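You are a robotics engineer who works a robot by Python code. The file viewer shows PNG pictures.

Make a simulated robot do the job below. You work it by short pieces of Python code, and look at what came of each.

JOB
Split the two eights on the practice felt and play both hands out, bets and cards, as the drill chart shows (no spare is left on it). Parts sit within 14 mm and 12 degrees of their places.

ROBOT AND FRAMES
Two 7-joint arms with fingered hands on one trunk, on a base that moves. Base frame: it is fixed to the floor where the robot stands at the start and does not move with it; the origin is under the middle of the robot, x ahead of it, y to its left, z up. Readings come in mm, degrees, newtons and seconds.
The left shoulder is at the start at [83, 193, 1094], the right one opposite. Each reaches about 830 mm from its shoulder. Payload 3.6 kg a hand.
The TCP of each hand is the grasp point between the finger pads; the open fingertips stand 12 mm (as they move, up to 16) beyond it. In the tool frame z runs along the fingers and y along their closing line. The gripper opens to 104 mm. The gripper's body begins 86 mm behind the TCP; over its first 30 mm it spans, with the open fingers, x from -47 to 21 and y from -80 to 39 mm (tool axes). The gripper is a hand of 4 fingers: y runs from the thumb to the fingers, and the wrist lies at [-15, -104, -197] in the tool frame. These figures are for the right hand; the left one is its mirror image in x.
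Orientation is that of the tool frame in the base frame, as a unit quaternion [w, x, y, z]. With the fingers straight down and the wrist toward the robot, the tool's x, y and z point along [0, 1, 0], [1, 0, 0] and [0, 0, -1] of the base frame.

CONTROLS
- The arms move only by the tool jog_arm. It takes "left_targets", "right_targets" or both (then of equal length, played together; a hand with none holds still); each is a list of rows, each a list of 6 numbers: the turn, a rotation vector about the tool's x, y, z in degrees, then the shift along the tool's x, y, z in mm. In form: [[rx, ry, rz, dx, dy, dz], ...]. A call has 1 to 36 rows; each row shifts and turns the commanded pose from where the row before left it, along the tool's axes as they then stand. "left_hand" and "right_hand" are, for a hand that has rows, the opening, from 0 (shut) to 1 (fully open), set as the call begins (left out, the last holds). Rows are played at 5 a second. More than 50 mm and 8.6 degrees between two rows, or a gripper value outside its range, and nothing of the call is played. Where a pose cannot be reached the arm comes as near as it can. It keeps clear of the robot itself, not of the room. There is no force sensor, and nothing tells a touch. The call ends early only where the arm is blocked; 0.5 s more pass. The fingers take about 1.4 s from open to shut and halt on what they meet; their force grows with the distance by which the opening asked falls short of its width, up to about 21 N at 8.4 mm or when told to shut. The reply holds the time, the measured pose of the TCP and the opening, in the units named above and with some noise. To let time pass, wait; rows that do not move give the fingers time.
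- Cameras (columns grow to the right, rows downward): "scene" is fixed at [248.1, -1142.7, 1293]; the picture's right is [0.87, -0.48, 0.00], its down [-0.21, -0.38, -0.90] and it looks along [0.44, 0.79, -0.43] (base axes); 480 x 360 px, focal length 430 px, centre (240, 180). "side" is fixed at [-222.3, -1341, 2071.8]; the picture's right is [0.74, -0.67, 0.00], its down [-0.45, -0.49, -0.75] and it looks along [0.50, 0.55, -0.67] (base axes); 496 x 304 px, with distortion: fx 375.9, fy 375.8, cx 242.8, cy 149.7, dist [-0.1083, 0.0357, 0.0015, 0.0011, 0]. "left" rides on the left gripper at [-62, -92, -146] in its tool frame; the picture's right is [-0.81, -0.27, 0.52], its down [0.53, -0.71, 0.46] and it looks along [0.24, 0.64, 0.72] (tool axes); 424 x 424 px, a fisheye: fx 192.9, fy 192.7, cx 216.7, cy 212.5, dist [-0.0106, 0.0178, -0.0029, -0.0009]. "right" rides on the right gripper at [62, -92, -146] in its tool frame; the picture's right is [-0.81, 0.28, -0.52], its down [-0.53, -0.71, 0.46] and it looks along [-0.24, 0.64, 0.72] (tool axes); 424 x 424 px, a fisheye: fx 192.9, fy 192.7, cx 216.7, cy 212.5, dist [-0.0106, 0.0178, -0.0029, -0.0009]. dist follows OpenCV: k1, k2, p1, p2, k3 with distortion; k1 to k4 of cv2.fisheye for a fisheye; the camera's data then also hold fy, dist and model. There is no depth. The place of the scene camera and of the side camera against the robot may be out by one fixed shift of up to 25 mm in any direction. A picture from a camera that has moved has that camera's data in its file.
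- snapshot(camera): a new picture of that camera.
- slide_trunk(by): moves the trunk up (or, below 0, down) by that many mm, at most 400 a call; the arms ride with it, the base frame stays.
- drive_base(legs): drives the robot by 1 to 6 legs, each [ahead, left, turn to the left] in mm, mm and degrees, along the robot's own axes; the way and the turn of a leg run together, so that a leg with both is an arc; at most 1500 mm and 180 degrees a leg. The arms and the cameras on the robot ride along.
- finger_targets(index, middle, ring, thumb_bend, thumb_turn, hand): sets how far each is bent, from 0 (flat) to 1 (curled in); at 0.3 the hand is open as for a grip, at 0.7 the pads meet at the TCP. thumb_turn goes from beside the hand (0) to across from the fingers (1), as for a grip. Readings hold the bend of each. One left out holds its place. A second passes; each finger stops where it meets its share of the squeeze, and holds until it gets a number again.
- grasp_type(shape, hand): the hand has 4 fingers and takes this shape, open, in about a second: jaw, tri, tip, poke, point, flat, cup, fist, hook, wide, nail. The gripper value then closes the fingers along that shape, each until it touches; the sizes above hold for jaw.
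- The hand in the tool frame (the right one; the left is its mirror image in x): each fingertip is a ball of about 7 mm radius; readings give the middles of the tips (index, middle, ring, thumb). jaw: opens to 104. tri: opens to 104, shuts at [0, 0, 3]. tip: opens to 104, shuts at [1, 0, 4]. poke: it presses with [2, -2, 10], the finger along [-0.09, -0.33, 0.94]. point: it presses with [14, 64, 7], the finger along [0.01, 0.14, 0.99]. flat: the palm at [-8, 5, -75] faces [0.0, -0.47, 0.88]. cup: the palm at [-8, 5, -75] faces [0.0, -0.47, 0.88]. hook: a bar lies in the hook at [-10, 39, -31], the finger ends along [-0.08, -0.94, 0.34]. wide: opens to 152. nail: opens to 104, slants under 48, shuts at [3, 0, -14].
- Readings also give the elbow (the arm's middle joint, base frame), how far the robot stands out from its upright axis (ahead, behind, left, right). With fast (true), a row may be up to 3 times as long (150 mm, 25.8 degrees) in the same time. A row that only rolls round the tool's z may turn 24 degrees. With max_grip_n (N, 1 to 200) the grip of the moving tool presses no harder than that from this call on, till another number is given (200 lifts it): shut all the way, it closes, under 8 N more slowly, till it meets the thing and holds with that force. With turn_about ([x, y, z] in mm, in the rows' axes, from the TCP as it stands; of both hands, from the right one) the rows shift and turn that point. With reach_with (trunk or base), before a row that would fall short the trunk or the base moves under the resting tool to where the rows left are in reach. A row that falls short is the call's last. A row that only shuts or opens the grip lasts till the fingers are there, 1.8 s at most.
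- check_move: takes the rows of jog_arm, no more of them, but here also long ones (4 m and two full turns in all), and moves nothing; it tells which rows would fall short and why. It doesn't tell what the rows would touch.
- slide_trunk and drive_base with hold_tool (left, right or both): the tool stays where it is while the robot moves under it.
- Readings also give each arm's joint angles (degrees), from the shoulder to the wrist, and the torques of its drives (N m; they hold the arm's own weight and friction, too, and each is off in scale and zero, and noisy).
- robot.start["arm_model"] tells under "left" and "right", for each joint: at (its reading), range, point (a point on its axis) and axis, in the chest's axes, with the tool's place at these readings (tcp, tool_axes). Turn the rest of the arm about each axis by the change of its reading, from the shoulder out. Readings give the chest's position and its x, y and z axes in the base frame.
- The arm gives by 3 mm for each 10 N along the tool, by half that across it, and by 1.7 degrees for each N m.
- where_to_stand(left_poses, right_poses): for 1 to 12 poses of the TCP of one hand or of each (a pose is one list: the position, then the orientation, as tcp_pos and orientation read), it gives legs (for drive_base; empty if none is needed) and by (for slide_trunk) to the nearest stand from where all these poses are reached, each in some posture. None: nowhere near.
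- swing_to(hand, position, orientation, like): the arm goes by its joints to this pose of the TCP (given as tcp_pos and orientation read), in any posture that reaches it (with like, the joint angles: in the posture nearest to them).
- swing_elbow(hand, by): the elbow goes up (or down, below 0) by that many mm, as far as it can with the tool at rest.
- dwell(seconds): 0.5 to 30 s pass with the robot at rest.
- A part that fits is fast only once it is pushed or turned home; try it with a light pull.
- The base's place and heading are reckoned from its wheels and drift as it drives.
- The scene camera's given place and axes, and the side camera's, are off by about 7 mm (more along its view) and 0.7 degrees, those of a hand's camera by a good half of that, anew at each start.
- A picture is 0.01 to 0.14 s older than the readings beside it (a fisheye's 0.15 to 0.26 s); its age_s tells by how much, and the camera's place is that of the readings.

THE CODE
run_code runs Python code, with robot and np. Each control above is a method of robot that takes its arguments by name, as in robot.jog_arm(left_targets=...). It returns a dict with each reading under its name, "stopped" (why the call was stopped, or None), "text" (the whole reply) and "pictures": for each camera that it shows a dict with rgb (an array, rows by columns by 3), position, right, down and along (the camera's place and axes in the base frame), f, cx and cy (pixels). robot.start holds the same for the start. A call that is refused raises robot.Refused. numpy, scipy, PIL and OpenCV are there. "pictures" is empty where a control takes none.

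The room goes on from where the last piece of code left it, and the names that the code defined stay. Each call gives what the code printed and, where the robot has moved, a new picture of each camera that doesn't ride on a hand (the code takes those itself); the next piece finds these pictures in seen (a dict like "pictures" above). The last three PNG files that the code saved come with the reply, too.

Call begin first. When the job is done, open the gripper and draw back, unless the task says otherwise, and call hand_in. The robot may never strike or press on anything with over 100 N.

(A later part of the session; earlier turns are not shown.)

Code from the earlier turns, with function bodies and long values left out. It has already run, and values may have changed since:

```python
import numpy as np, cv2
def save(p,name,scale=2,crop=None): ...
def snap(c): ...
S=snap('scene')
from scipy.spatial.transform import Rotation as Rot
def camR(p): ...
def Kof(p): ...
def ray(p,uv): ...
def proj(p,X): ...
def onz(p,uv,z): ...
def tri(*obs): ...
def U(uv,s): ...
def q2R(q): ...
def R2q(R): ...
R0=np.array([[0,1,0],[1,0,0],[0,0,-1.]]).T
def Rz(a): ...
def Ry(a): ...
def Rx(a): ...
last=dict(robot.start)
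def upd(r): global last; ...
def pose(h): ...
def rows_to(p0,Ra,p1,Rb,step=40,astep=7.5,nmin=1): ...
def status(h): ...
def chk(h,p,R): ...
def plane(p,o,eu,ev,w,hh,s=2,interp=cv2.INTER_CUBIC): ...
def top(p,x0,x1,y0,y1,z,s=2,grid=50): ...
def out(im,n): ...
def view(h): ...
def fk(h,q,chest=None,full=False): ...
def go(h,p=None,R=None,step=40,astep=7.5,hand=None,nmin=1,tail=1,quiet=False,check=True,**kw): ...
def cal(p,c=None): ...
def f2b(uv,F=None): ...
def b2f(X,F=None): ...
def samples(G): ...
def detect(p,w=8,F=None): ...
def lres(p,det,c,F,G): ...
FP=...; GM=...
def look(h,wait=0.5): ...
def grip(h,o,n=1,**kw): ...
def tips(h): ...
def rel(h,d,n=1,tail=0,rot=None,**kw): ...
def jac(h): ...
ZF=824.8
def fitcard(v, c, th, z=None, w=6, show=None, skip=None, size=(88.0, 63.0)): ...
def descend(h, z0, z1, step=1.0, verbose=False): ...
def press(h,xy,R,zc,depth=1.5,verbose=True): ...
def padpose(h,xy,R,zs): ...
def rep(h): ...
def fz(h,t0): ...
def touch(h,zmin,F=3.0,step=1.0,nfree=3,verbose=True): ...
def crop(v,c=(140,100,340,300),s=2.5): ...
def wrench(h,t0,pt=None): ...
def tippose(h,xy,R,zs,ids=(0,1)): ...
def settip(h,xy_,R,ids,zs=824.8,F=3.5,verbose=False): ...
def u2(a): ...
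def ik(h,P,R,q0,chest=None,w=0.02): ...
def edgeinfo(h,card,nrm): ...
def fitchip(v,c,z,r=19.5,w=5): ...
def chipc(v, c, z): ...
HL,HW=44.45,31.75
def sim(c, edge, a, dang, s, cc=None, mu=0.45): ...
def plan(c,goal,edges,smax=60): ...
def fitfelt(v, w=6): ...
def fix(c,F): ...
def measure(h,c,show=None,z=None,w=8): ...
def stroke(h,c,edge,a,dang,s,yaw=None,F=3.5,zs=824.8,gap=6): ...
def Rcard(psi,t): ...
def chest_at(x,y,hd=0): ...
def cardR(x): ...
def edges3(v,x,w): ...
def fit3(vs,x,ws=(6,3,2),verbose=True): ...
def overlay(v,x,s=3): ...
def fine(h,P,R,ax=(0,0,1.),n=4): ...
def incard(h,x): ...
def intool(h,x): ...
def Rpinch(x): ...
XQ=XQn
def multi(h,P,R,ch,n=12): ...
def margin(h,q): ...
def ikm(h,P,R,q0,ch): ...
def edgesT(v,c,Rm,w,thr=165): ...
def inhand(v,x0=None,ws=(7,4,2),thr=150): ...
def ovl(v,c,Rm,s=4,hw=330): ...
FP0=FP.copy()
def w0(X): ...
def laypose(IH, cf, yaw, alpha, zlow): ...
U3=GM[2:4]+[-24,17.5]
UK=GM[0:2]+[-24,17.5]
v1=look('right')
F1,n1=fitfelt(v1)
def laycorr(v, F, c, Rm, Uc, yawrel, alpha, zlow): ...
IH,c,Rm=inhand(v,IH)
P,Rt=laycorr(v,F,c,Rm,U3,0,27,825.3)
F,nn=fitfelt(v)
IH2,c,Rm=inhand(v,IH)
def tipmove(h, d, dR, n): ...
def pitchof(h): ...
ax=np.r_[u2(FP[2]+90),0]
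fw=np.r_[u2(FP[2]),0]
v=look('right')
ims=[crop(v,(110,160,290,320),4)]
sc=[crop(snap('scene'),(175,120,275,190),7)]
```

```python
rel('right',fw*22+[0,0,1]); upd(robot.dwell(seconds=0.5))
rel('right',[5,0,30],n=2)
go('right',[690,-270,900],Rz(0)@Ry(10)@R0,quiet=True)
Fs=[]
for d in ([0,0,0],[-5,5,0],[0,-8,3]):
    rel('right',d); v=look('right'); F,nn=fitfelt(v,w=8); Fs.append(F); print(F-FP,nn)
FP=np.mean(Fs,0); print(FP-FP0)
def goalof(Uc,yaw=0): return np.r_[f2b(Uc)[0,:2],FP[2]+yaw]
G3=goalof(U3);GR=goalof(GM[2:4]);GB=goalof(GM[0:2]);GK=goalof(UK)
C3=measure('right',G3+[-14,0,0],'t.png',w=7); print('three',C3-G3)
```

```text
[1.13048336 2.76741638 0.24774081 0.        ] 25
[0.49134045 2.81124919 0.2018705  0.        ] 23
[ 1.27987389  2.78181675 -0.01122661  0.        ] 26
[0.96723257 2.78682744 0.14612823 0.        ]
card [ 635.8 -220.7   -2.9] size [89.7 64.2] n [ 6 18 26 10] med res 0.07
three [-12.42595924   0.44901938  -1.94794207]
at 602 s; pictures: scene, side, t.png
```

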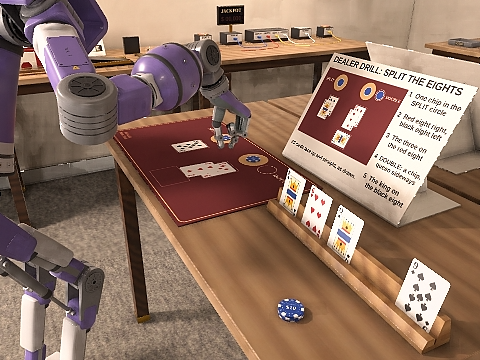

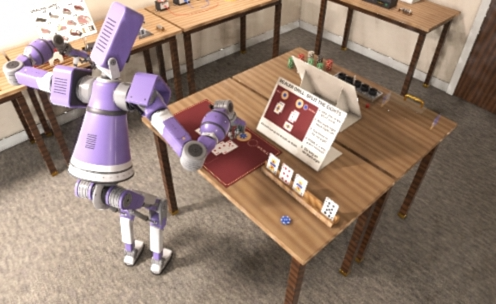

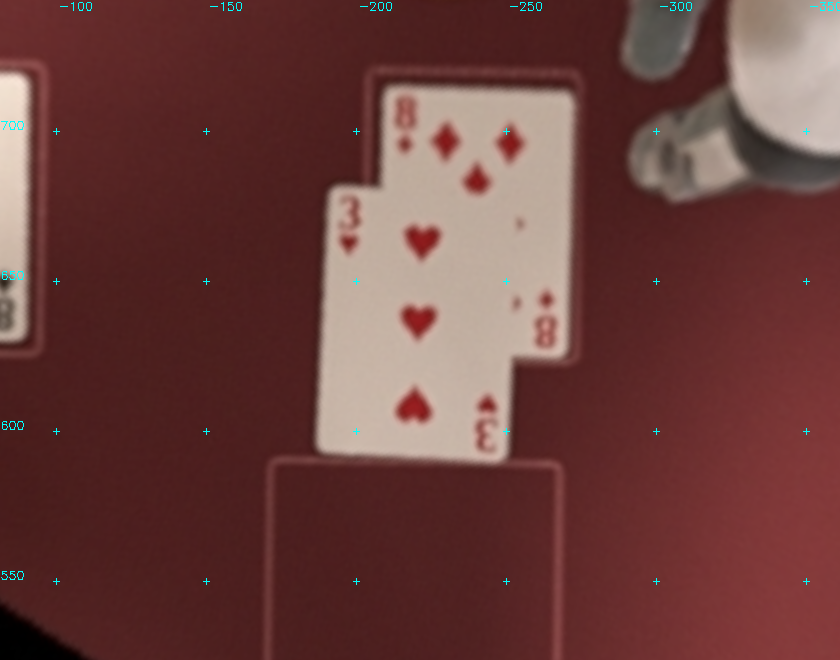

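```python
grip('right',0.8,max_grip_n=200); upd(robot.dwell(seconds=0.5)); print(last['right_fingertips'])
Rth=Rz(-1)@Ry(-5)@R0
p=C3[:2]-u2(C3[2])*(HL+6)+u2(C3[2]-90)*6
xy,zc,T=tippose('right',p,Rth,824.8,(3,)); print(xy,zc)
print(ik('right',np.r_[xy,zc],Rth,last['right_joint angles'])); chk('right',np.r_[xy,zc+30],Rth)
```

```text
[[0.7, 49.4, 3.4], [-8.9, -4.1, -47.3], [-25.8, -7.3, -55.1], [0.3, -49.8, 2.5]]
[ 633.93443609 -225.71213594] 838.6308427340626
(array([-26.6,  22.5,  42.4, 141. ,  27.7, -61. ,  28.8]), 5.6, array([ 246., -346., 1000.]), array([ 516., -245., 1024.]))
right hand would fall short: row 1 (row 1: joint 4 at its end (1 is at the shoulder); short by 14.0 mm and 3.0 degrees; the last pose is in reach with the trunk moved by 50.0 mm; with reach_with the robot looks for a place from which the rows are in reach)
right fingertips at the last pose, as now bent (base frame): [[684.0, -226.0, 869.0], [627.0, -233.0, 915.0], [623.0, -249.0, 923.0], [586.0, -223.0, 862.0]]
at 603 s; pictures: scene, side
```

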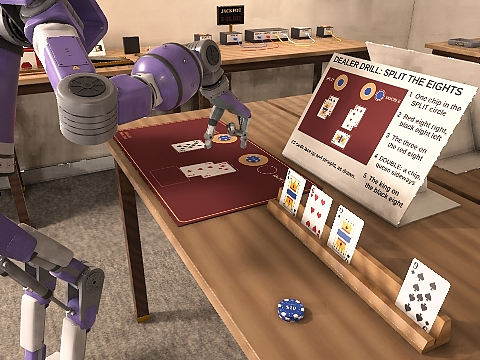

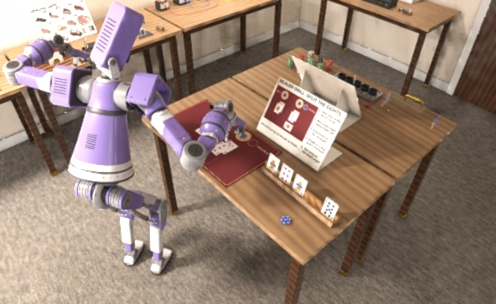

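```python
go('right',[720,-250,1030],Rz(15)@Ry(10)@R0)
upd(robot.drive_base(legs=[[0,0,-30.3],[-12,-150,0]])); print(last['robot x, y, heading']); status('right')
go('right',[620,-420,1000],Rz(0)@R0)
go('right',[690,-300,930],Rz(10)@Ry(5)@R0)
def relocate(h='right'):
    global FP,G3,GR,GB,GK,GQ
    Fs=[]
    for d in ([0,0,0],[-5,5,0],[0,-8,3]):
        rel(h,d); v=look(h); F,nn=fitfelt(v,w=8); Fs.append(F); print((F-FP).round(1),nn)
    FP=np.mean(Fs,0); print('FP-FP0',(FP-FP0).round(2))
    G3=goalof(U3);GR=goalof(GM[2:4]);GB=goalof(GM[0:2]);GK=goalof(UK);GQ=goalof(GM[4:6],90)
relocate()
C3=measure('right',G3+[-12,0,-2],'t.png',w=5); print('three',C3-G3)
```

```text
right at [ 721.1 -249.2 1031.9] err [1.1 0.8 1.9] [-0.07 -0.28 -0.31] open 83.2 q [-24.8, 64.4, 77.4, 121.6, 77.6, -92.2, 20.2] elb [439.6, -413.9, 1114.0]
[190.2, -138.4, -0.2]
right t 608.6 tcp [ 503.  -628.1 1031. ] z [-0.166  0.047 -0.985] y [ 0.947 -0.27  -0.172] open 83.2 q [-24.8, 64.3, 77.3, 121.7, 77.6, -92.1, 20.2] elb [175.8, -621.9, 1109.9]
right at [ 620.8 -419.9 1000.8] err [0.8 0.1 0.8] [0. 0. 0.] open 83.2 q [-26.0, 96.3, 54.0, 136.4, 62.6, -66.2, 58.4] elb [310.6, -642.1, 1207.8]
right at [ 691.4 -300.8  930.1] err [ 1.4 -0.8  0.1] [-0.03 -0.12  0.16] open 83.2 q [-44.8, 129.2, 57.1, 119.4, 58.9, -53.4, 70.7] elb [464.7, -559.6, 1239.4]
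[-2.4 -5.4 -0.2  0. ] 34
[-0.5 -5.1 -0.1  0. ] 32
[-0.8 -4.4 -0.2  0. ] 32
FP-FP0 [-0.29 -2.17 -0.04  0.  ]
card [ 635.  -224.8   -3.1] size [90.  64.5] n [ 6 18 27 10] med res 0.09
three [-12.17154521   0.4356341   -2.06246368]
at 615 s; pictures: scene, side, t.png
```

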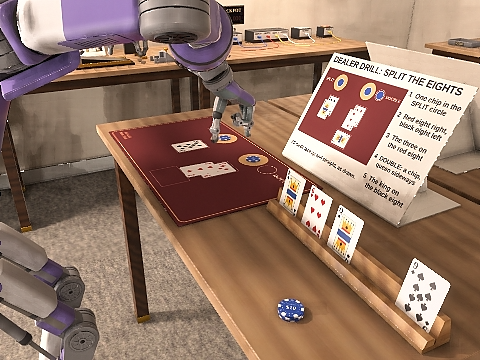

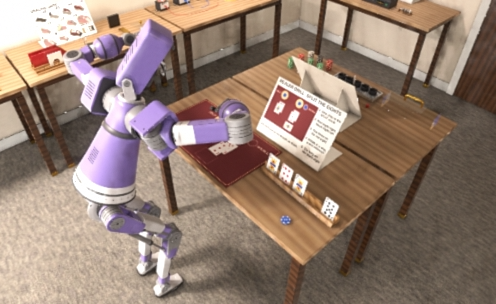

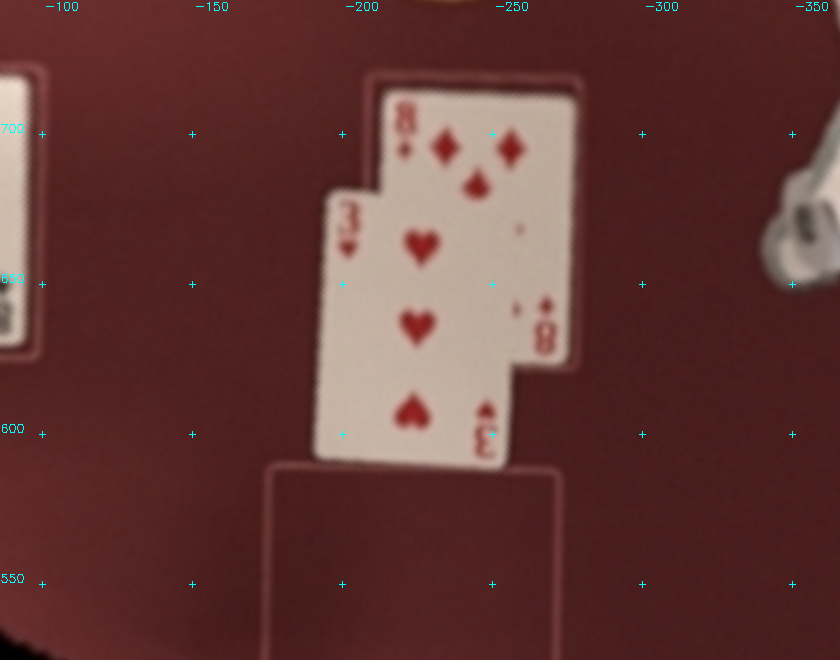

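```python
upd(robot.swing_elbow(hand='right',by=-130)); status('right')
def thumbpush(h,c,edge,a,s,yaw=None,F=3.5,gap=6):
    hn=HW if abs(edge)==90 else HL
    n=u2(c[2]+edge); e=u2(c[2]+edge-90); p=c[:2]+n*(hn+gap)+e*a
    R=Rz(c[2]+edge-180 if yaw is None else yaw)@Ry(-5)@R0
    t0=settip(h,p,R,(3,),F=F)
    L=s+gap-0.5; d=p-n*L-tips(h)[3,:2]
    rel(h,np.r_[d,0],n=int(np.ceil(L/2.5))); print('end',tips(h)[3].round(1),fz(h,t0))
    rel(h,np.r_[n*3,0]); rel(h,[0,0,14],n=2)
    pred=np.r_[c[:2]-n*s,c[2]]
    go(h,np.r_[pred[:2]-R[:2,0]*40+R[:2,1]*15,890],R,quiet=True)
    return measure(h,pred,'t.png',w=8)
C3=thumbpush('right',C3,180,-6,12,yaw=-3); print(C3-G3)
```

```text
right t 616.7 tcp [ 686.6 -303.9  931.4] z [-0.085 -0.017 -0.996] y [ 0.981  0.174 -0.087] open 83.2 q [-66.0, 123.6, 83.7, 120.6, 56.3, -66.2, 61.6] elb [453.7, -576.6, 1176.2]
F 4.6 [[582.4, -228.9, 832.1]]
end [ 602.2 -229.8  832.6] 1.4110143556568415
card [ 6.519e+02 -2.224e+02  6.000e-01] size [89.7 64.2] n [ 5 16 26  2] med res 0.05
[3.55409823 2.82634834 1.6747538 ]
at 627 s; pictures: scene, side, t.png
```

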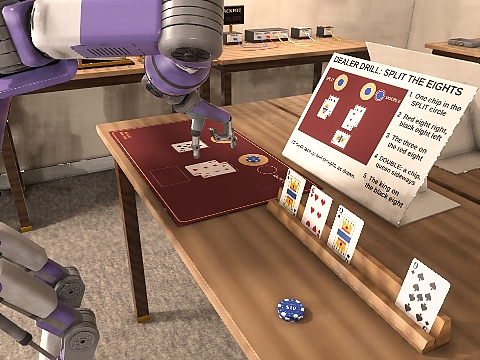

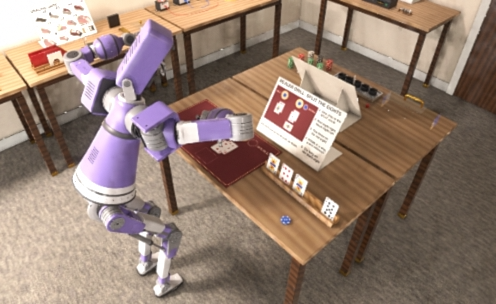

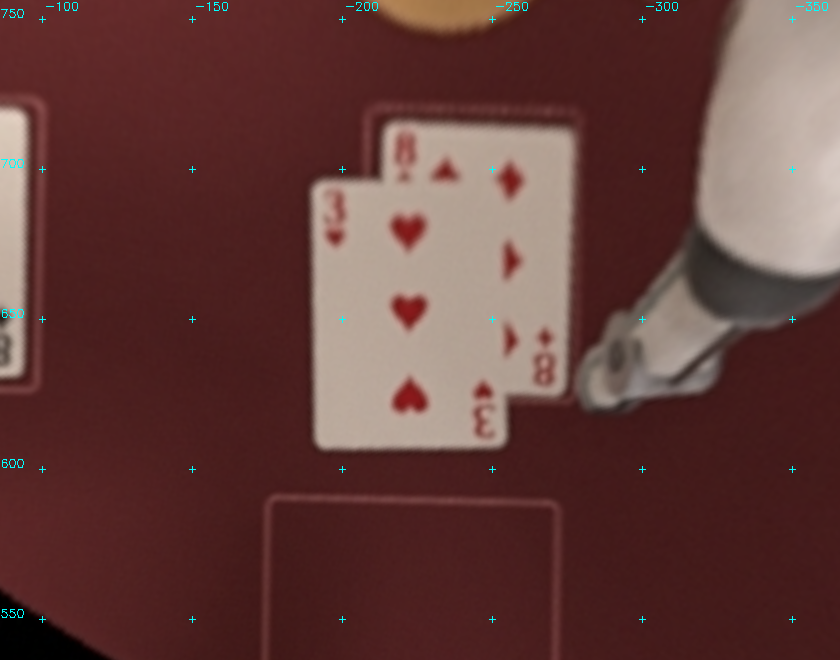

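```python
U3=GM[2:4]+[-25,18]; UK=GM[0:2]+[-25,18]
go('right',[640,-330,980],Rz(0)@R0,quiet=True)
go('right',[600,-520,1020],Rz(-10)@R0)
Rc=Rz(-12)@R0
go('right',[546,-760,970],Rc)
CH=w0([546.5,-749.5,0])[:2]
go('right',[CH[0]-12,CH[1]-14,868],Rc)
cs=[]
for d in ([0,0,0],[-3,-3,-3],[3,0,0]):
    rel('right',d); v=look('right'); cs.append(chipc(v,CH,832))
print(np.round(cs,1)); CH=np.mean(cs,0)
out(top(v,516,586,-785,-715,832,10,10),'t.png')
```

```text
right at [ 597.5 -516.4 1020.8] err [-2.5  3.6  0.8] [0.41 0.05 0.02] open 85.4 q [-16.5, 78.4, 55.2, 131.9, 66.7, -76.5, 43.0] elb [240.5, -642.4, 1148.7]
right at [ 546.8 -755.6  971.8] err [0.8 4.4 1.8] [ 0.34  0.13 -0.02] open 85.4 q [-19.4, 65.5, 63.9, 92.8, 78.9, -68.7, -8.3] elb [190.5, -630.1, 1100.6]
right at [ 534.5 -769.7  867.2] err [ 0.6 -4.2 -0.8] [-0.5  -0.11 -0.18] open 85.4 q [-17.4, 61.2, 48.2, 86.6, 78.6, -53.1, -15.6] elb [179.6, -617.1, 1076.4]
[[ 545.9 -751.1]
 [ 546.2 -751.6]
 [ 546.9 -751.9]]
at 636 s; pictures: scene, side, t.png
```

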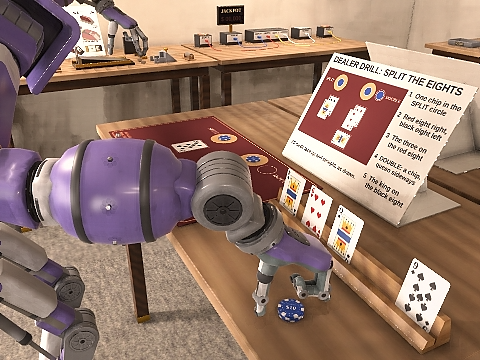

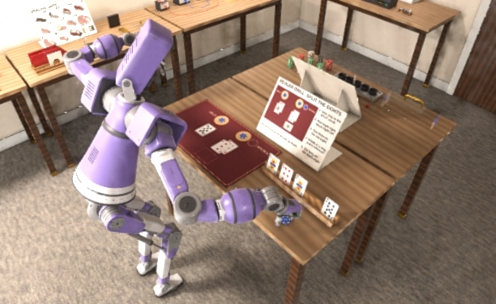

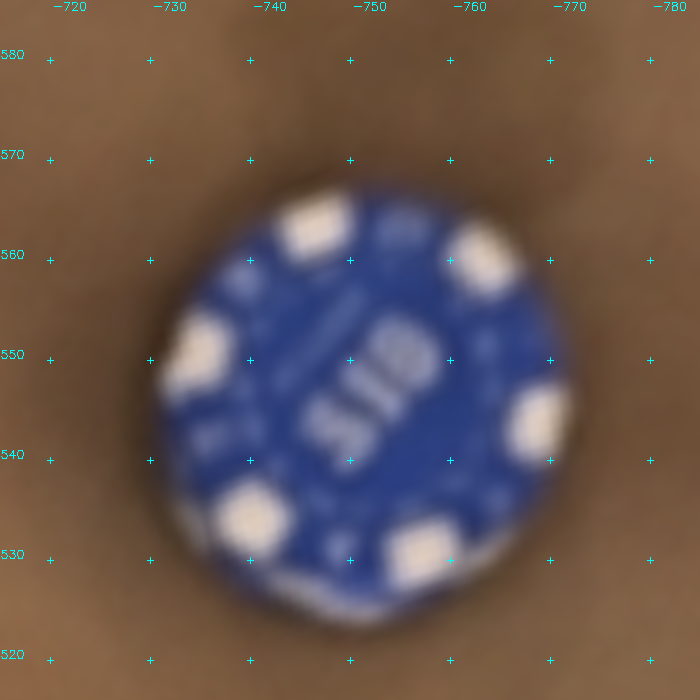

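```python
d_=u2(-12); th=np.array(last['right_fingertips'][3]); Rc=Rz(-12)@Ry(-3)@R0
P=np.r_[CH-d_*30,836.2]-Rc@th
go('right',P+[0,0,15],Rc,quiet=True); fine('right',P,Rc); print(tips('right').round(1))
sc=[crop(snap('scene'),(260,275,330,335),7)]
rel('right',np.r_[d_*14,0],n=8); print(tips('right').round(1)); sc.append(crop(snap('scene'),(260,275,330,335),7))
rel('right',np.r_[-d_*4,0]); rel('right',[0,0,25],n=2)
go('right',[CH[0]-8,CH[1]-14,868],Rc,quiet=True)
v=look('right'); out(top(v,516,586,-785,-715,832,10,10),'t.png'); out(np.hstack(sc),'a.png')
```

```text
fine err was [ 0.1 -3.1 -0.6] [-0.12 -0.21  0.26] now [564.2, -757.4, 840.6]
[[ 612.8 -766.8  839.6]
 [ 556.2 -764.7  887.7]
 [ 549.2 -780.5  895.4]
 [ 515.8 -747.3  835.7]]
[[ 627.7 -768.7  841.3]
 [ 571.1 -766.3  889.4]
 [ 564.1 -782.1  897.1]
 [ 530.9 -748.4  837.6]]
at 645 s; pictures: scene, side, t.png, a.png
```

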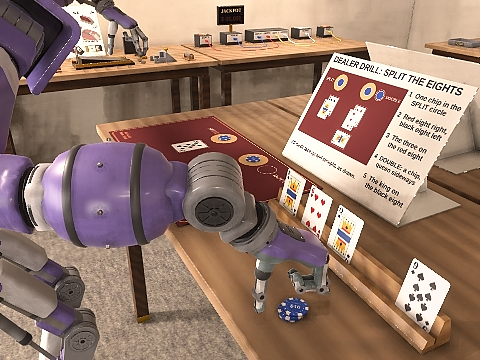

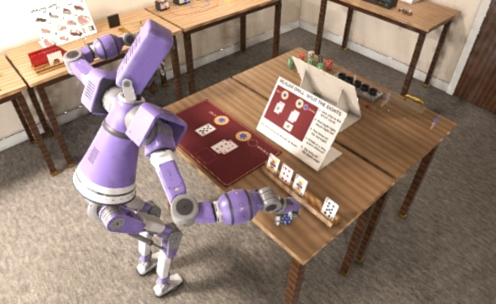

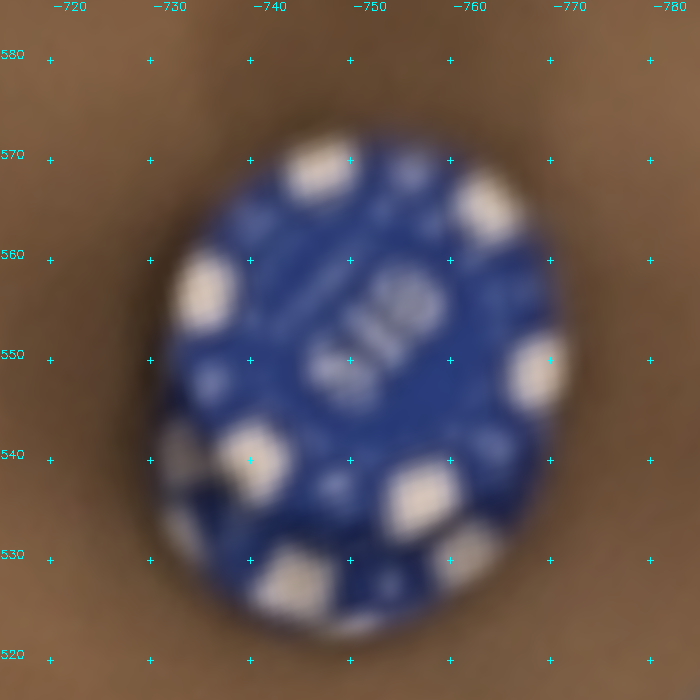

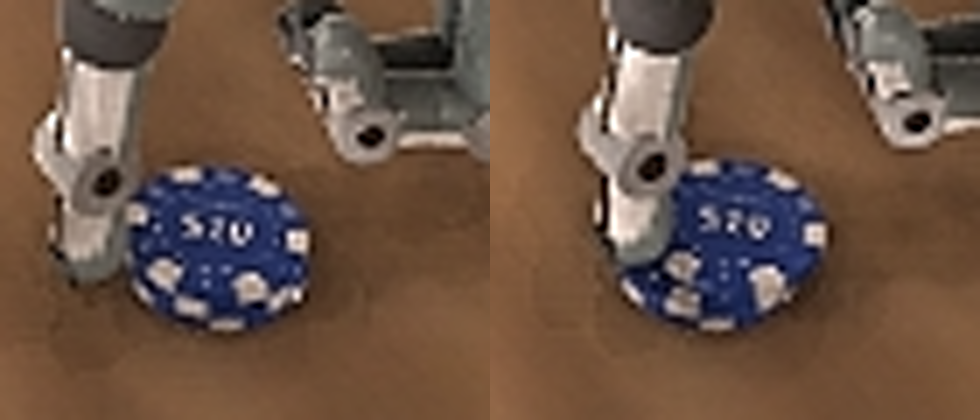

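```python
C1=chipc(v,(552.3,-752),832); print(C1); d_=u2(-8)
P=np.r_[C1-d_*26,836.8]-Rc@th
go('right',P+[0,0,12],Rc,quiet=True); fine('right',P,Rc)
rel('right',np.r_[d_*7.5,0],n=5); print(tips('right')[3].round(1))
rel('right',np.r_[-d_*4,0]); rel('right',[0,0,25],n=2)
go('right',[545,-755,900],Rc,quiet=True); grip('right',0.47)
Rc=Rz(-98)@Ry(-0.5)@R0
go('right',[550,-753,900],Rc); go('right',[545,-753,866],Rc)
cs=[]
for d in ([0,0,0],[-3,-3,-3],[3,0,0]):
    rel('right',d); v=look('right'); cs.append(chipc(v,C1+[3,0],832))
print(np.round(cs,1)); C1=np.mean(cs,0); out(top(v,516,586,-785,-715,832,10,10),'t.png')
```

```text
[ 552.5 -752.1]
fine err was [-0.2  2.1  0.6] [ 0.07 -0.02  0.06] now [577.3, -758.2, 843.1]
[ 535.4 -750.4  837.3]
right at [ 548.8 -755.2  900.8] err [-1.2 -2.2  0.8] [-0.1  -0.37 -0.15] open 48.4 q [5.2, 77.3, 16.5, 98.1, 40.7, -94.3, 102.0] elb [259.5, -639.4, 1120.7]
right at [ 545.7 -754.5  864.7] err [ 0.7 -1.5 -1.3] [ 0.05  0.08 -0.15] open 48.4 q [8.1, 76.3, 8.5, 95.9, 39.4, -90.1, 104.4] elb [261.9, -636.4, 1110.4]
[[ 558.4 -753.5]
 [ 557.3 -752.7]
 [ 558.4 -753.6]]
at 660 s; pictures: scene, side, t.png
```

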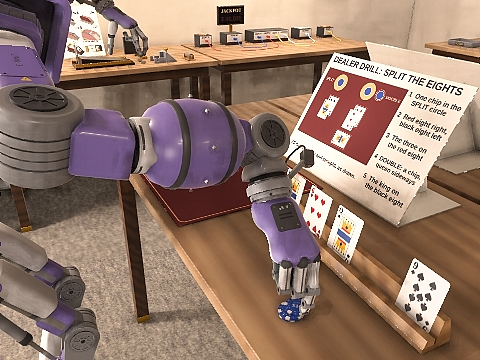

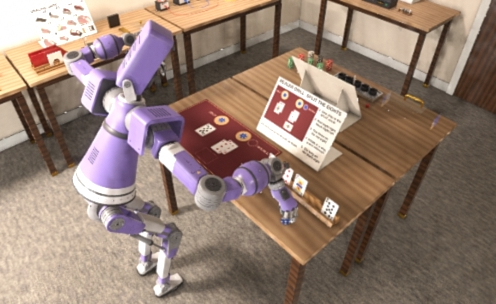

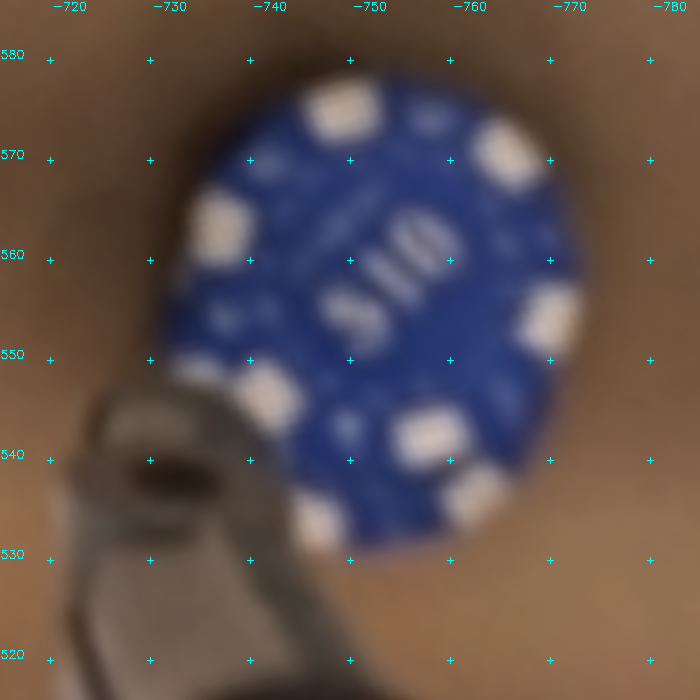

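```python
C1=np.array([557.8,-753.0])
go('right',[C1[0],C1[1],848],Rc,quiet=True)
fine('right',[C1[0],C1[1],838],Rc)
t0=touch('right',831.8,F=0.9,step=0.8)
ims=[crop(snap('scene'),(260,275,330,335),7)]
grip('right',0.26,max_grip_n=4); rep('right'); print(last['right_fingertips'])
ims.append(crop(snap('scene'),(260,275,330,335),7)); b=crop(look('right',0),(150,200,270,320),6)
rel('right',[0,0,14],n=5); rep('right');print(last['right_fingertips'])
ims.append(crop(snap('scene'),(260,275,330,335),7))
out(np.hstack(ims),'a.png'); out(np.hstack([b,crop(look('right',0),(150,200,270,320),6)]),'b.png')
```

```text
fine err was [0.9 0.3 1.5] [-0.1  -0.31  0.43] now [556.4, -752.3, 838.1]
cmd 835.2 F -0.3 [556.9, -751.3, 833.4] tipz [829.1 880.7 888.5 830. ] tq [7.04, 14.33, 6.18, 0.85, -0.76, -0.13, 0.01] bend [0.51, 0.93, 0.95, 0.51, 1.0] 48.4
cmd 834.4 F 0.1 [558.8, -754.4, 832.9] tipz [828.6 880.2 888.  829.5] tq [6.66, 14.24, 6.14, 0.85, -0.74, -0.14, -0.04] bend [0.51, 0.93, 0.95, 0.51, 1.0] 48.4
cmd 833.6 F 1.0 [557.6, -754.0, 833.5] tipz [829.2 880.8 888.6 830.1] tq [6.19, 14.05, 5.81, 0.73, -0.75, -0.23, -0.03] bend [0.51, 0.93, 0.95, 0.51, 1.0] 48.4
[557.6, -754.0, 833.6] tipz [828.5 884.4 893.3 830. ] tq [6.27, 14.74, 5.91, 1.15, -0.58, -0.26, 0.01] bend [0.56, 0.96, 0.98, 0.57, 1.0] 30.4
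[[-0.3, 23.4, 5.4], [-8.6, -4.5, -50.8], [-25.4, -7.2, -59.7], [-0.3, -26.6, 3.2]]
[557.4, -753.0, 848.5] tipz [845.2 903.6 910.3 844.9] tq [6.15, 15.06, 6.32, 1.29, -0.58, -0.27, -0.06] bend [0.57, 0.98, 1.0, 0.57, 1.0] 33.3
[[0.1, 23.1, 3.6], [-9.7, -2.3, -55.1], [-25.4, -5.5, -61.8], [-0.3, -26.6, 3.2]]
at 670 s; pictures: scene, side, a.png, b.png
```

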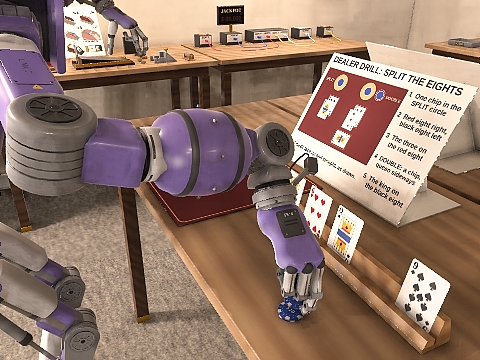

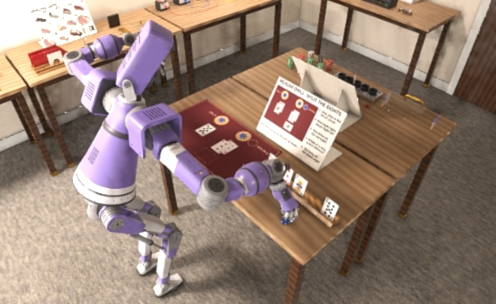

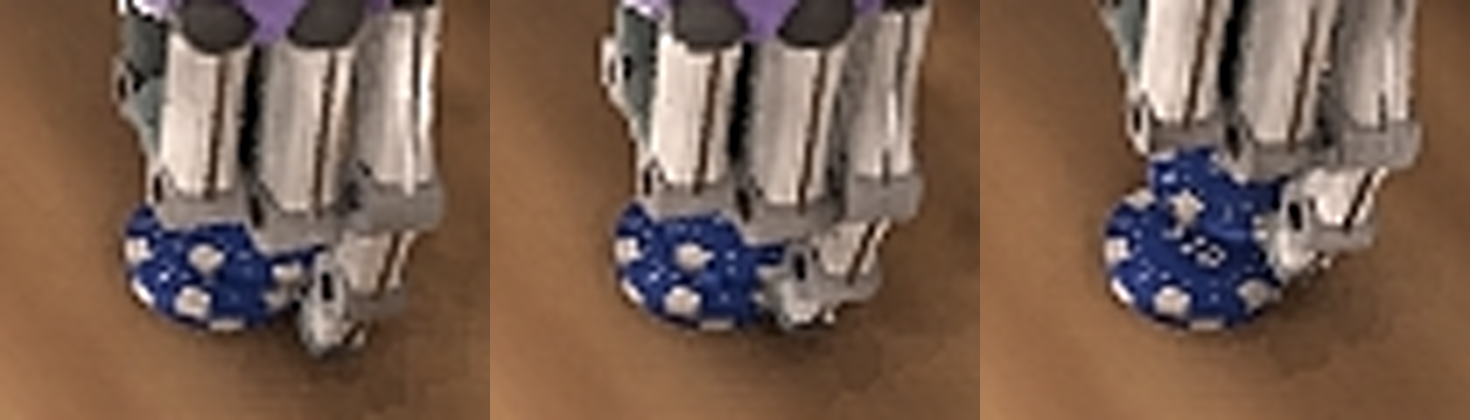

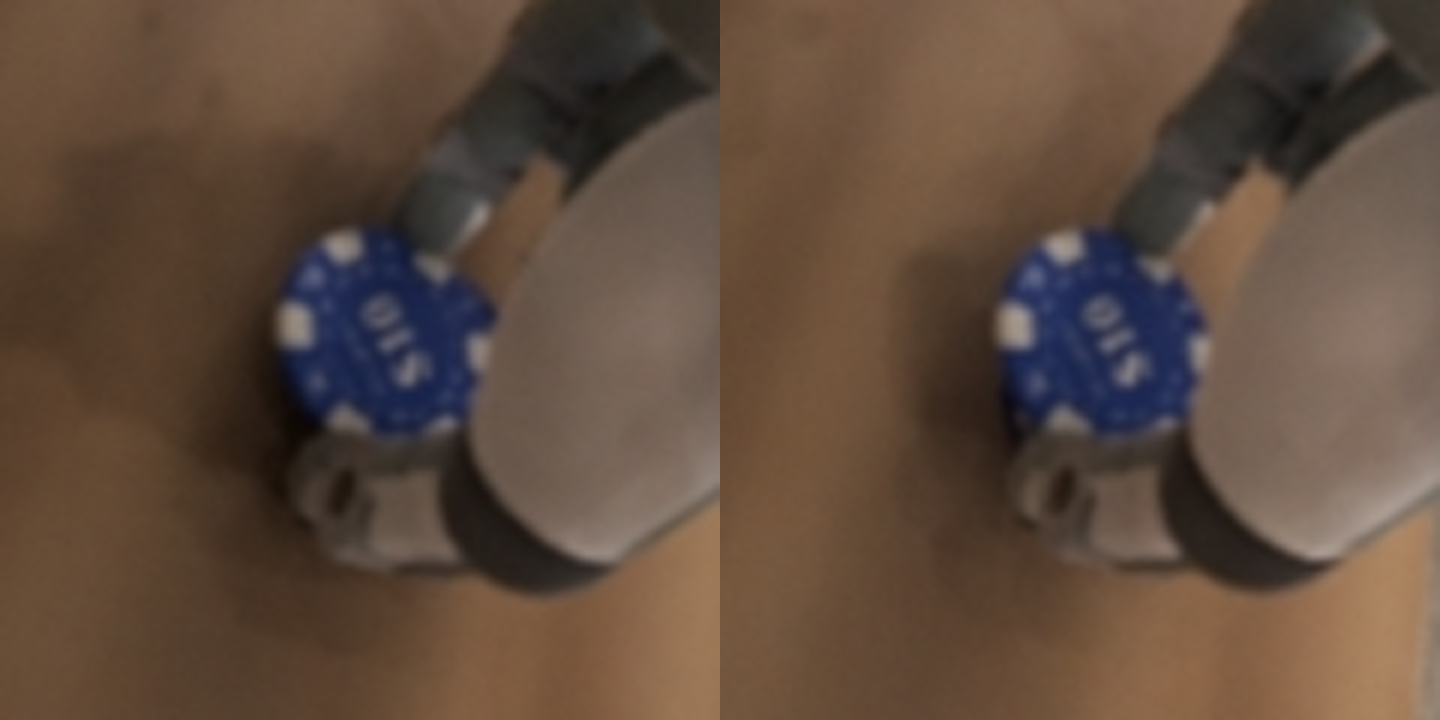

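```python
go('right',[545,-700,950],Rz(-55)@R0,step=25,astep=7,tail=0)
go('right',[610,-460,960],Rz(0)@R0,step=35,astep=7,tail=0)
DB=f2b([0,0])[0]; Rp=Rz(10)@Ry(-0.5)@R0
xy=DB[:2]-(Rp@np.array([2,-1.5,0]))[:2]
go('right',[xy[0]-15,xy[1],890],Rp,step=35,tail=0)
go('right',[xy[0],xy[1],850],Rp,step=20,tail=0)
go('right',[xy[0],xy[1],838],Rp,step=10)
v=look('right',0); out(crop(v,(130,180,290,340),5),'b.png'); print(last['right_fingertips'])
F,nn=fitfelt(v); print(F-FP,nn,DB)
out(top(v,744,824,-347,-267,836.5,8,10),'t.png')
```

```text
right at [ 544.2 -700.   950. ] err [-0.8  0.   0. ] [-0.22 -0.07  0.02] open 33.3 q [-15.0, 63.1, 50.7, 117.2, 42.7, -84.3, 57.8] elb [190.9, -620.5, 1084.2]
right at [ 611.9 -459.2  958.2] err [ 1.9  0.8 -1.8] [ 0.32  0.16 -0.16] open 35.1 q [-12.8, 86.3, 35.1, 134.1, 58.1, -61.9, 48.8] elb [273.4, -644.5, 1164.9]
right at [ 772.8 -309.9  893.9] err [ 2.1 -0.9  3.9] [ 0.22 -0.21 -0.34] open 35.1 q [-42.8, 140.3, 43.8, 102.5, 53.7, -35.0, 77.4] elb [501.9, -520.0, 1248.8]
right at [ 785.  -309.6  847.4] err [-0.7 -0.6 -2.6] [-0.13  0.08  0.3 ] open 35.3 q [-50.5, 143.3, 44.7, 95.6, 48.7, -31.9, 79.7] elb [517.7, -506.7, 1218.3]
right at [ 784.5 -307.4  837.1] err [-1.2  1.6 -0.9] [-0.13  0.08  0.3 ] open 35.2 q [-52.4, 143.7, 45.2, 94.7, 46.8, -31.8, 81.0] elb [518.3, -503.6, 1210.2]
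[[0.1, 23.1, 3.6], [-9.7, -2.3, -55.1], [-25.4, -5.5, -61.8], [-0.7, -25.7, 3.3]]
[ 5.86511731e-01 -1.52473320e+00 -5.29970584e-05  0.00000000e+00] 2 [ 783.91296089 -307.24993497  824.80708779]
at 678 s; pictures: scene, side, b.png, t.png
```

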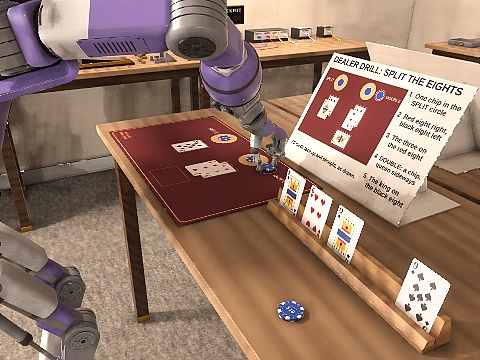

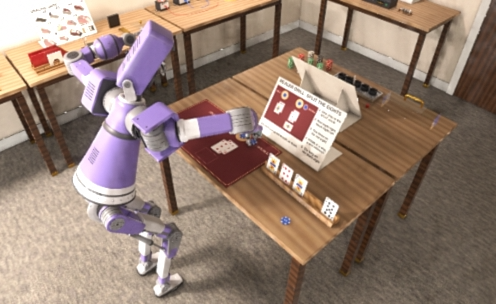

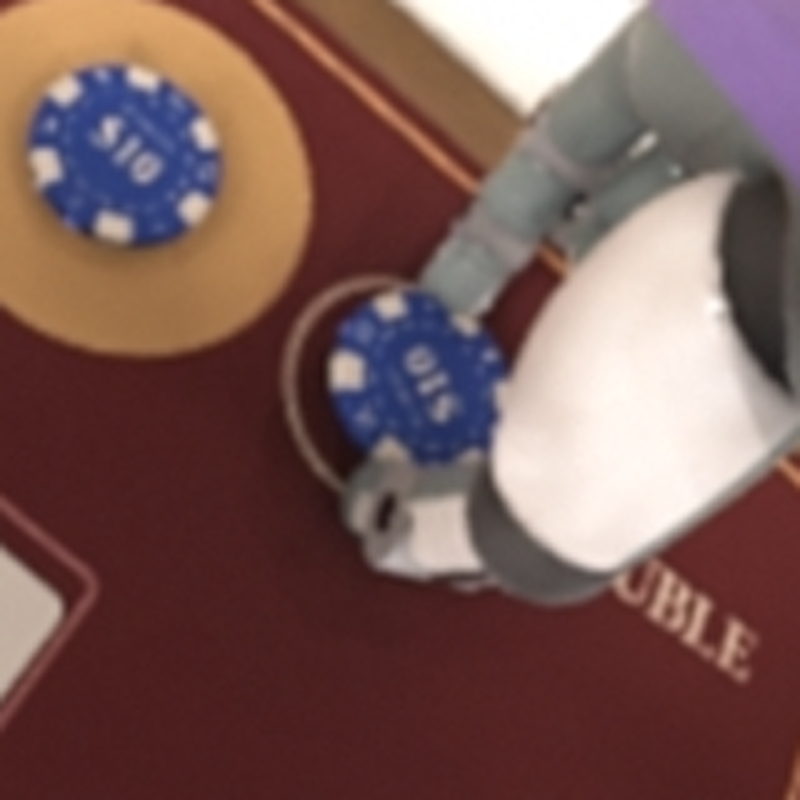

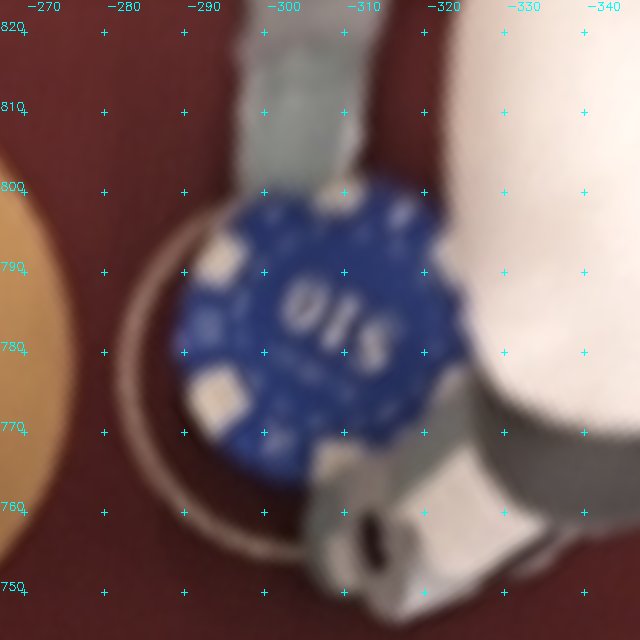

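```python
rel('right',[0.5,0.5,-1.8],n=2)
grip('right',0.55,max_grip_n=200); upd(robot.dwell(seconds=0.5))
rel('right',[0,0,25],n=3)
go('right',[760,-350,920],Rz(10)@R0)
v=look('right'); F,nn=fitfelt(v); out(top(v,560,850,-400,-20,ZF+2,3),'t.png'); print('chip in felt frame',b2f(chipc(v,DB[:2],828.1),F),nn)
IHn=np.array([0.5,-5.8,33,7.7,0.8,-8.5])
for yw,nm in((-90,'held from right'),(90,'held from left')):
    P,Rt=laypose(IHn,f2b(GM[4:6])[0],FP[2]+yw,27,825.3)
    R2=Rot.from_rotvec(-np.r_[u2(FP[2]+yw+90),0]*26,degrees=True).as_matrix()@Rt
    print(nm,P.round())
    for b in ([(190,-138,0),(150,-50,0),(150,50,0),(190,150,0),(150,150,0),(150,50,20),(150,150,-20),(120,0,30)] if yw>0 else [(190,-138,0),(120,-138,0),(120,-50,0),(150,-300,0),(150,-138,-30),(120,-250,30)]):
        ch=chest_at(*b); s=ikm('right',P,Rt,np.array([-40,110,45,110,80,-80,0.]) if yw>0 else np.array([90,40,-90,110,90,-70,120.]),ch); print(b,s,ikm('right',P-[0,0,15],R2,s[0],ch)[:3])
```

```text
right at [ 759.8 -350.3  921.2] err [-0.2 -0.3  1.2] [ 0.25 -0.06 -0.18] open 57.2 q [-34.8, 134.5, 38.6, 105.9, 60.9, -32.8, 68.7] elb [474.1, -544.1, 1272.9]
chip in felt frame [[-1.86992963 -1.7330214 ]] 0
held from right [ 552. -249.  860.]
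(190, -138, 0) (array([ 78.,  62., -71., 127.,  81., -74., 156.]), 0.0, 16, array([ 399., -594., 1081.])) (array([  74.,   41.,  -65.,  126.,   65., -111.,  172.]), 0.0, 0)
(120, -138, 0) (array([ 89.,  55., -79., 112.,  87., -73., 148.]), 0.0, 24, array([ 371., -572., 1093.])) (array([ 97.,  41., -87., 110.,  76., -95., 167.]), 0.0, 5)
(120, -50, 0) (array([ 94.,  67., -85., 108.,  95., -70., 133.]), 0.0, 36, array([ 329., -519., 1126.])) (array([ 97.,  54., -86., 112.,  76., -92., 155.]), 0.0, 17)
(150, -300, 0) (array([ 69.,  24., -57., 112.,  64., -95., 167.]), 0.0, 5, array([ 430., -599.,  973.])) (array([  78.,   11.,  -67.,  100.,   58., -115.,  172.]), 10.1, 0)
(150, -138, -30) (array([ 99.,  16., -89.,  92.,  90., -77., 140.]), 0.0, 32, array([ 337., -540., 1086.])) (array([105.,   3., -97.,  90.,  80., -92., 156.]), 0.0, 16)
(120, -250, 30) (array([ 49.,  80., -44., 131.,  79., -63., 171.]), 0.0, 1, array([ 470., -622., 1119.])) (array([  45.,   49.,  -27.,  125.,   61., -115.,  172.]), 14.2, 0)
held from left [ 554. -198.  860.]
(190, -138, 0) (array([-66., 147.,  74., 125.,  71., -79.,  11.]), 65.4, 0, array([ 536., -479., 1159.])) (array([-66., 147.,  70., 124.,  68., -65.,  13.]), 6.5, 0)
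(150, -50, 0) (array([-66., 147.,  71., 117.,  71., -87.,   3.]), 16.5, 0, array([ 496., -391., 1158.])) (array([-51., 139.,  53., 120.,  77., -52.,  -1.]), 0.0, 8)
(150, 50, 0) (array([-52., 140.,  51., 119.,  72., -76.,  -2.]), 0.0, 7, array([ 472., -328., 1212.])) (array([-43., 125.,  41., 120.,  81., -48., -20.]), 0.0, 22)
(190, 150, 0) (array([-41., 122.,  36., 127.,  64., -71., -11.]), 0.0, 17, array([ 434., -301., 1227.])) (array([-38., 101.,  39., 122.,  81., -56., -41.]), 0.0, 22)
(150, 150, 0) (array([-43., 126.,  40., 119.,  68., -69., -16.]), 0.0, 21, array([ 413., -287., 1226.])) (array([-41., 108.,  41., 114.,  87., -53., -44.]), 0.0, 25)
(150, 50, 20) (array([-41., 109.,  36., 133.,  64., -79.,   2.]), 0.0, 11, array([ 493., -339., 1205.])) (array([-39.,  81.,  43., 131.,  70., -66., -26.]), 0.0, 13)
(150, 150, -20) (array([-66., 147.,  71., 103.,  66., -82., -29.]), 0.3, 0, array([ 358., -289., 1158.])) (array([-52., 141.,  53.,  98.,  98., -50., -49.]), 0.0, 6)
(120, 0, 30) (array([-41., 103.,  38., 131.,  65., -82.,   4.]), 0.0, 13, array([ 505., -348., 1193.])) (array([-38.,  74.,  44., 132.,  68., -69., -22.]), 0.0, 12)
at 683 s; pictures: scene, side, t.png
```

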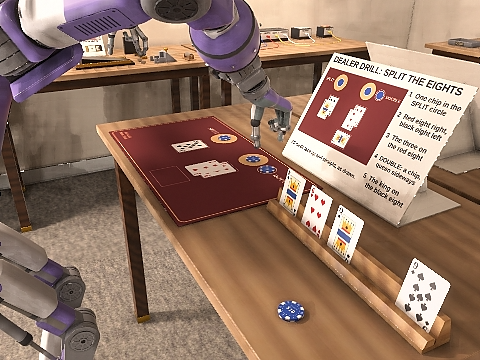

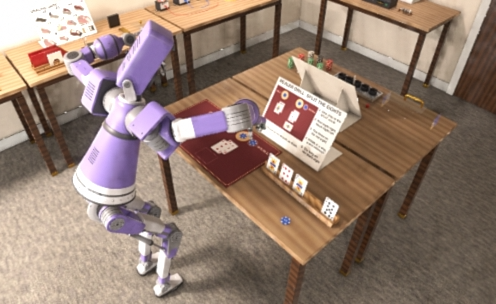

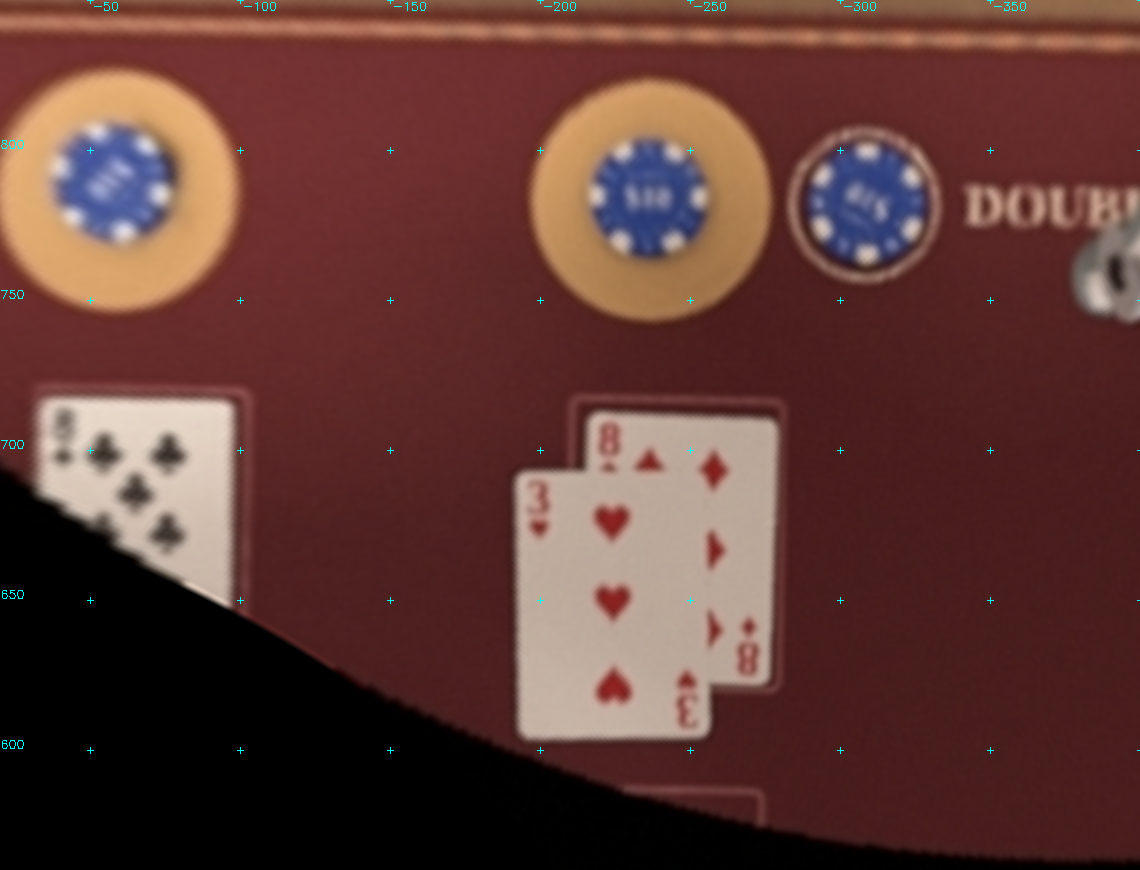

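```python
grip('right',0.25)
XQ1=np.r_[w0(XQ[:3]),XQ[3:]]
go('right',[680,-450,1000],Rz(0)@R0,quiet=True)
vr=[]
for P,Rr in (([660,-690,1000],Rz(-20)@R0),([600,-730,960],Rz(-25)@R0),([620,-740,950],Rz(0)@Ry(-10)@R0),([700,-710,975],Rpinch(XQ1))):
    go('right',P,Rr); vr.append(look('right'))
XQ1=fit3(vr,XQ1)
out(np.hstack([overlay(v,XQ1) for v in vr[1:]]),'m.png')
```

```text
right at [ 657.7 -687.7  998.5] err [-2.3  2.3 -1.5] [-0.35 -0.1   0.05] open 23.9 q [1.7, 82.7, 34.3, 95.9, 69.9, -65.0, 23.3] elb [266.3, -645.9, 1152.4]
right at [ 600.6 -732.5  960. ] err [ 0.6 -2.5  0. ] [ 0.32 -0.07 -0.16] open 23.9 q [-0.8, 67.5, 44.8, 97.0, 61.8, -70.8, 15.8] elb [229.2, -628.6, 1083.5]
right at [ 621.3 -738.1  951. ] err [1.3 1.9 1. ] [-0.07 -0.15 -0.17] open 23.9 q [4.5, 64.3, 42.9, 85.9, 82.4, -61.2, -24.5] elb [230.7, -620.1, 1065.0]
right at [ 698.7 -708.   973.7] err [-1.3  2.  -1.3] [0.16 0.39 0.3 ] open 23.9 q [-22.0, 115.9, 21.3, 61.1, 128.4, -50.9, -19.0] elb [387.4, -608.5, 1259.8]
fit [ 7.002e+02 -6.876e+02  8.715e+02 -4.000e+00  1.280e+01 -3.000e-01] bias 0.39 [48, 48, 48, 48] 0.08 [-0.   0.1  0.1 -0.2  0.  -0.3  0.  -0.   0.1  0.2 -0.1  0. ]
at 693 s; pictures: scene, side, m.png
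```

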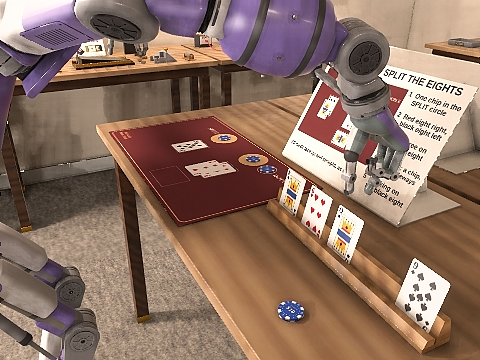

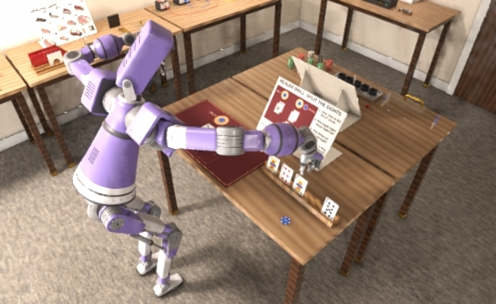

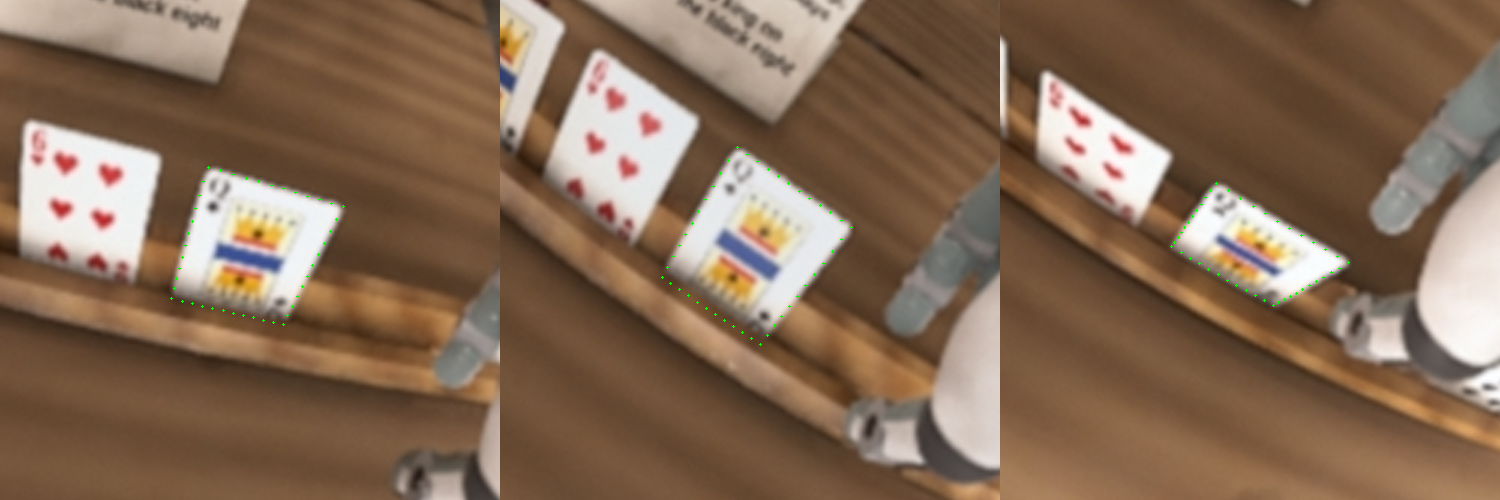

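```python
def pickcard(X,depth=8):
    Rc_=cardR(np.r_[X[:5],0]); up=Rc_[:,0]; Pp=X[:3]+up*(HL-depth)+Rc_[:,2]*1.0; Rp=Rz(X[3])@Ry(X[4]-3)@R0
    go('right',Pp+up*40,Rp); fine('right',Pp+up*4,Rp,ax=up); rel('right',-up*4); print(incard('right',X))
    u=proj(S,X[:3])[0].astype(int); bx=(max(u[0]-60,0),u[1]-90,u[0]+60,u[1]+70)
    sc=[crop(snap('scene'),bx,4)]
    grip('right',0,max_grip_n=6); upd(robot.dwell(seconds=0.5)); print(last['right_opening'],last['right_fingertips'])
    sc.append(crop(snap('scene'),bx,4))
    rel('right',up*24,n=8); rel('right',[-20,0,30],n=4); sc.append(crop(snap('scene'),bx,4))
    out(np.hstack(sc),'b.png'); return Rp
Rp=pickcard(XQ1)
out(crop(look('right',0),(130,190,300,360),4),'a.png')
```

```text
right at [ 718.6 -690.1  946.7] err [ 0.5 -1.3  0.9] [ 0.03 -0.19 -0.3 ] open 23.9 q [-25.3, 116.2, 21.6, 65.5, 127.3, -41.4, -14.3] elb [390.3, -609.1, 1255.3]
fine err was [-0.2 -1.   1.4] [ 0.03 -0.27 -0.28] now [710.8, -687.4, 910.6]
[[34.2, 0.9, 21.2], [83.3, 10.1, -4.3], [32.6, 2.0, -19.8]]
0.0 [[2.9, 3.4, 3.7], [-9.1, -4.8, -51.5], [-24.8, -7.2, -59.6], [0.5, -8.3, 3.4]]
at 704 s; pictures: scene, side, b.png, a.png
```

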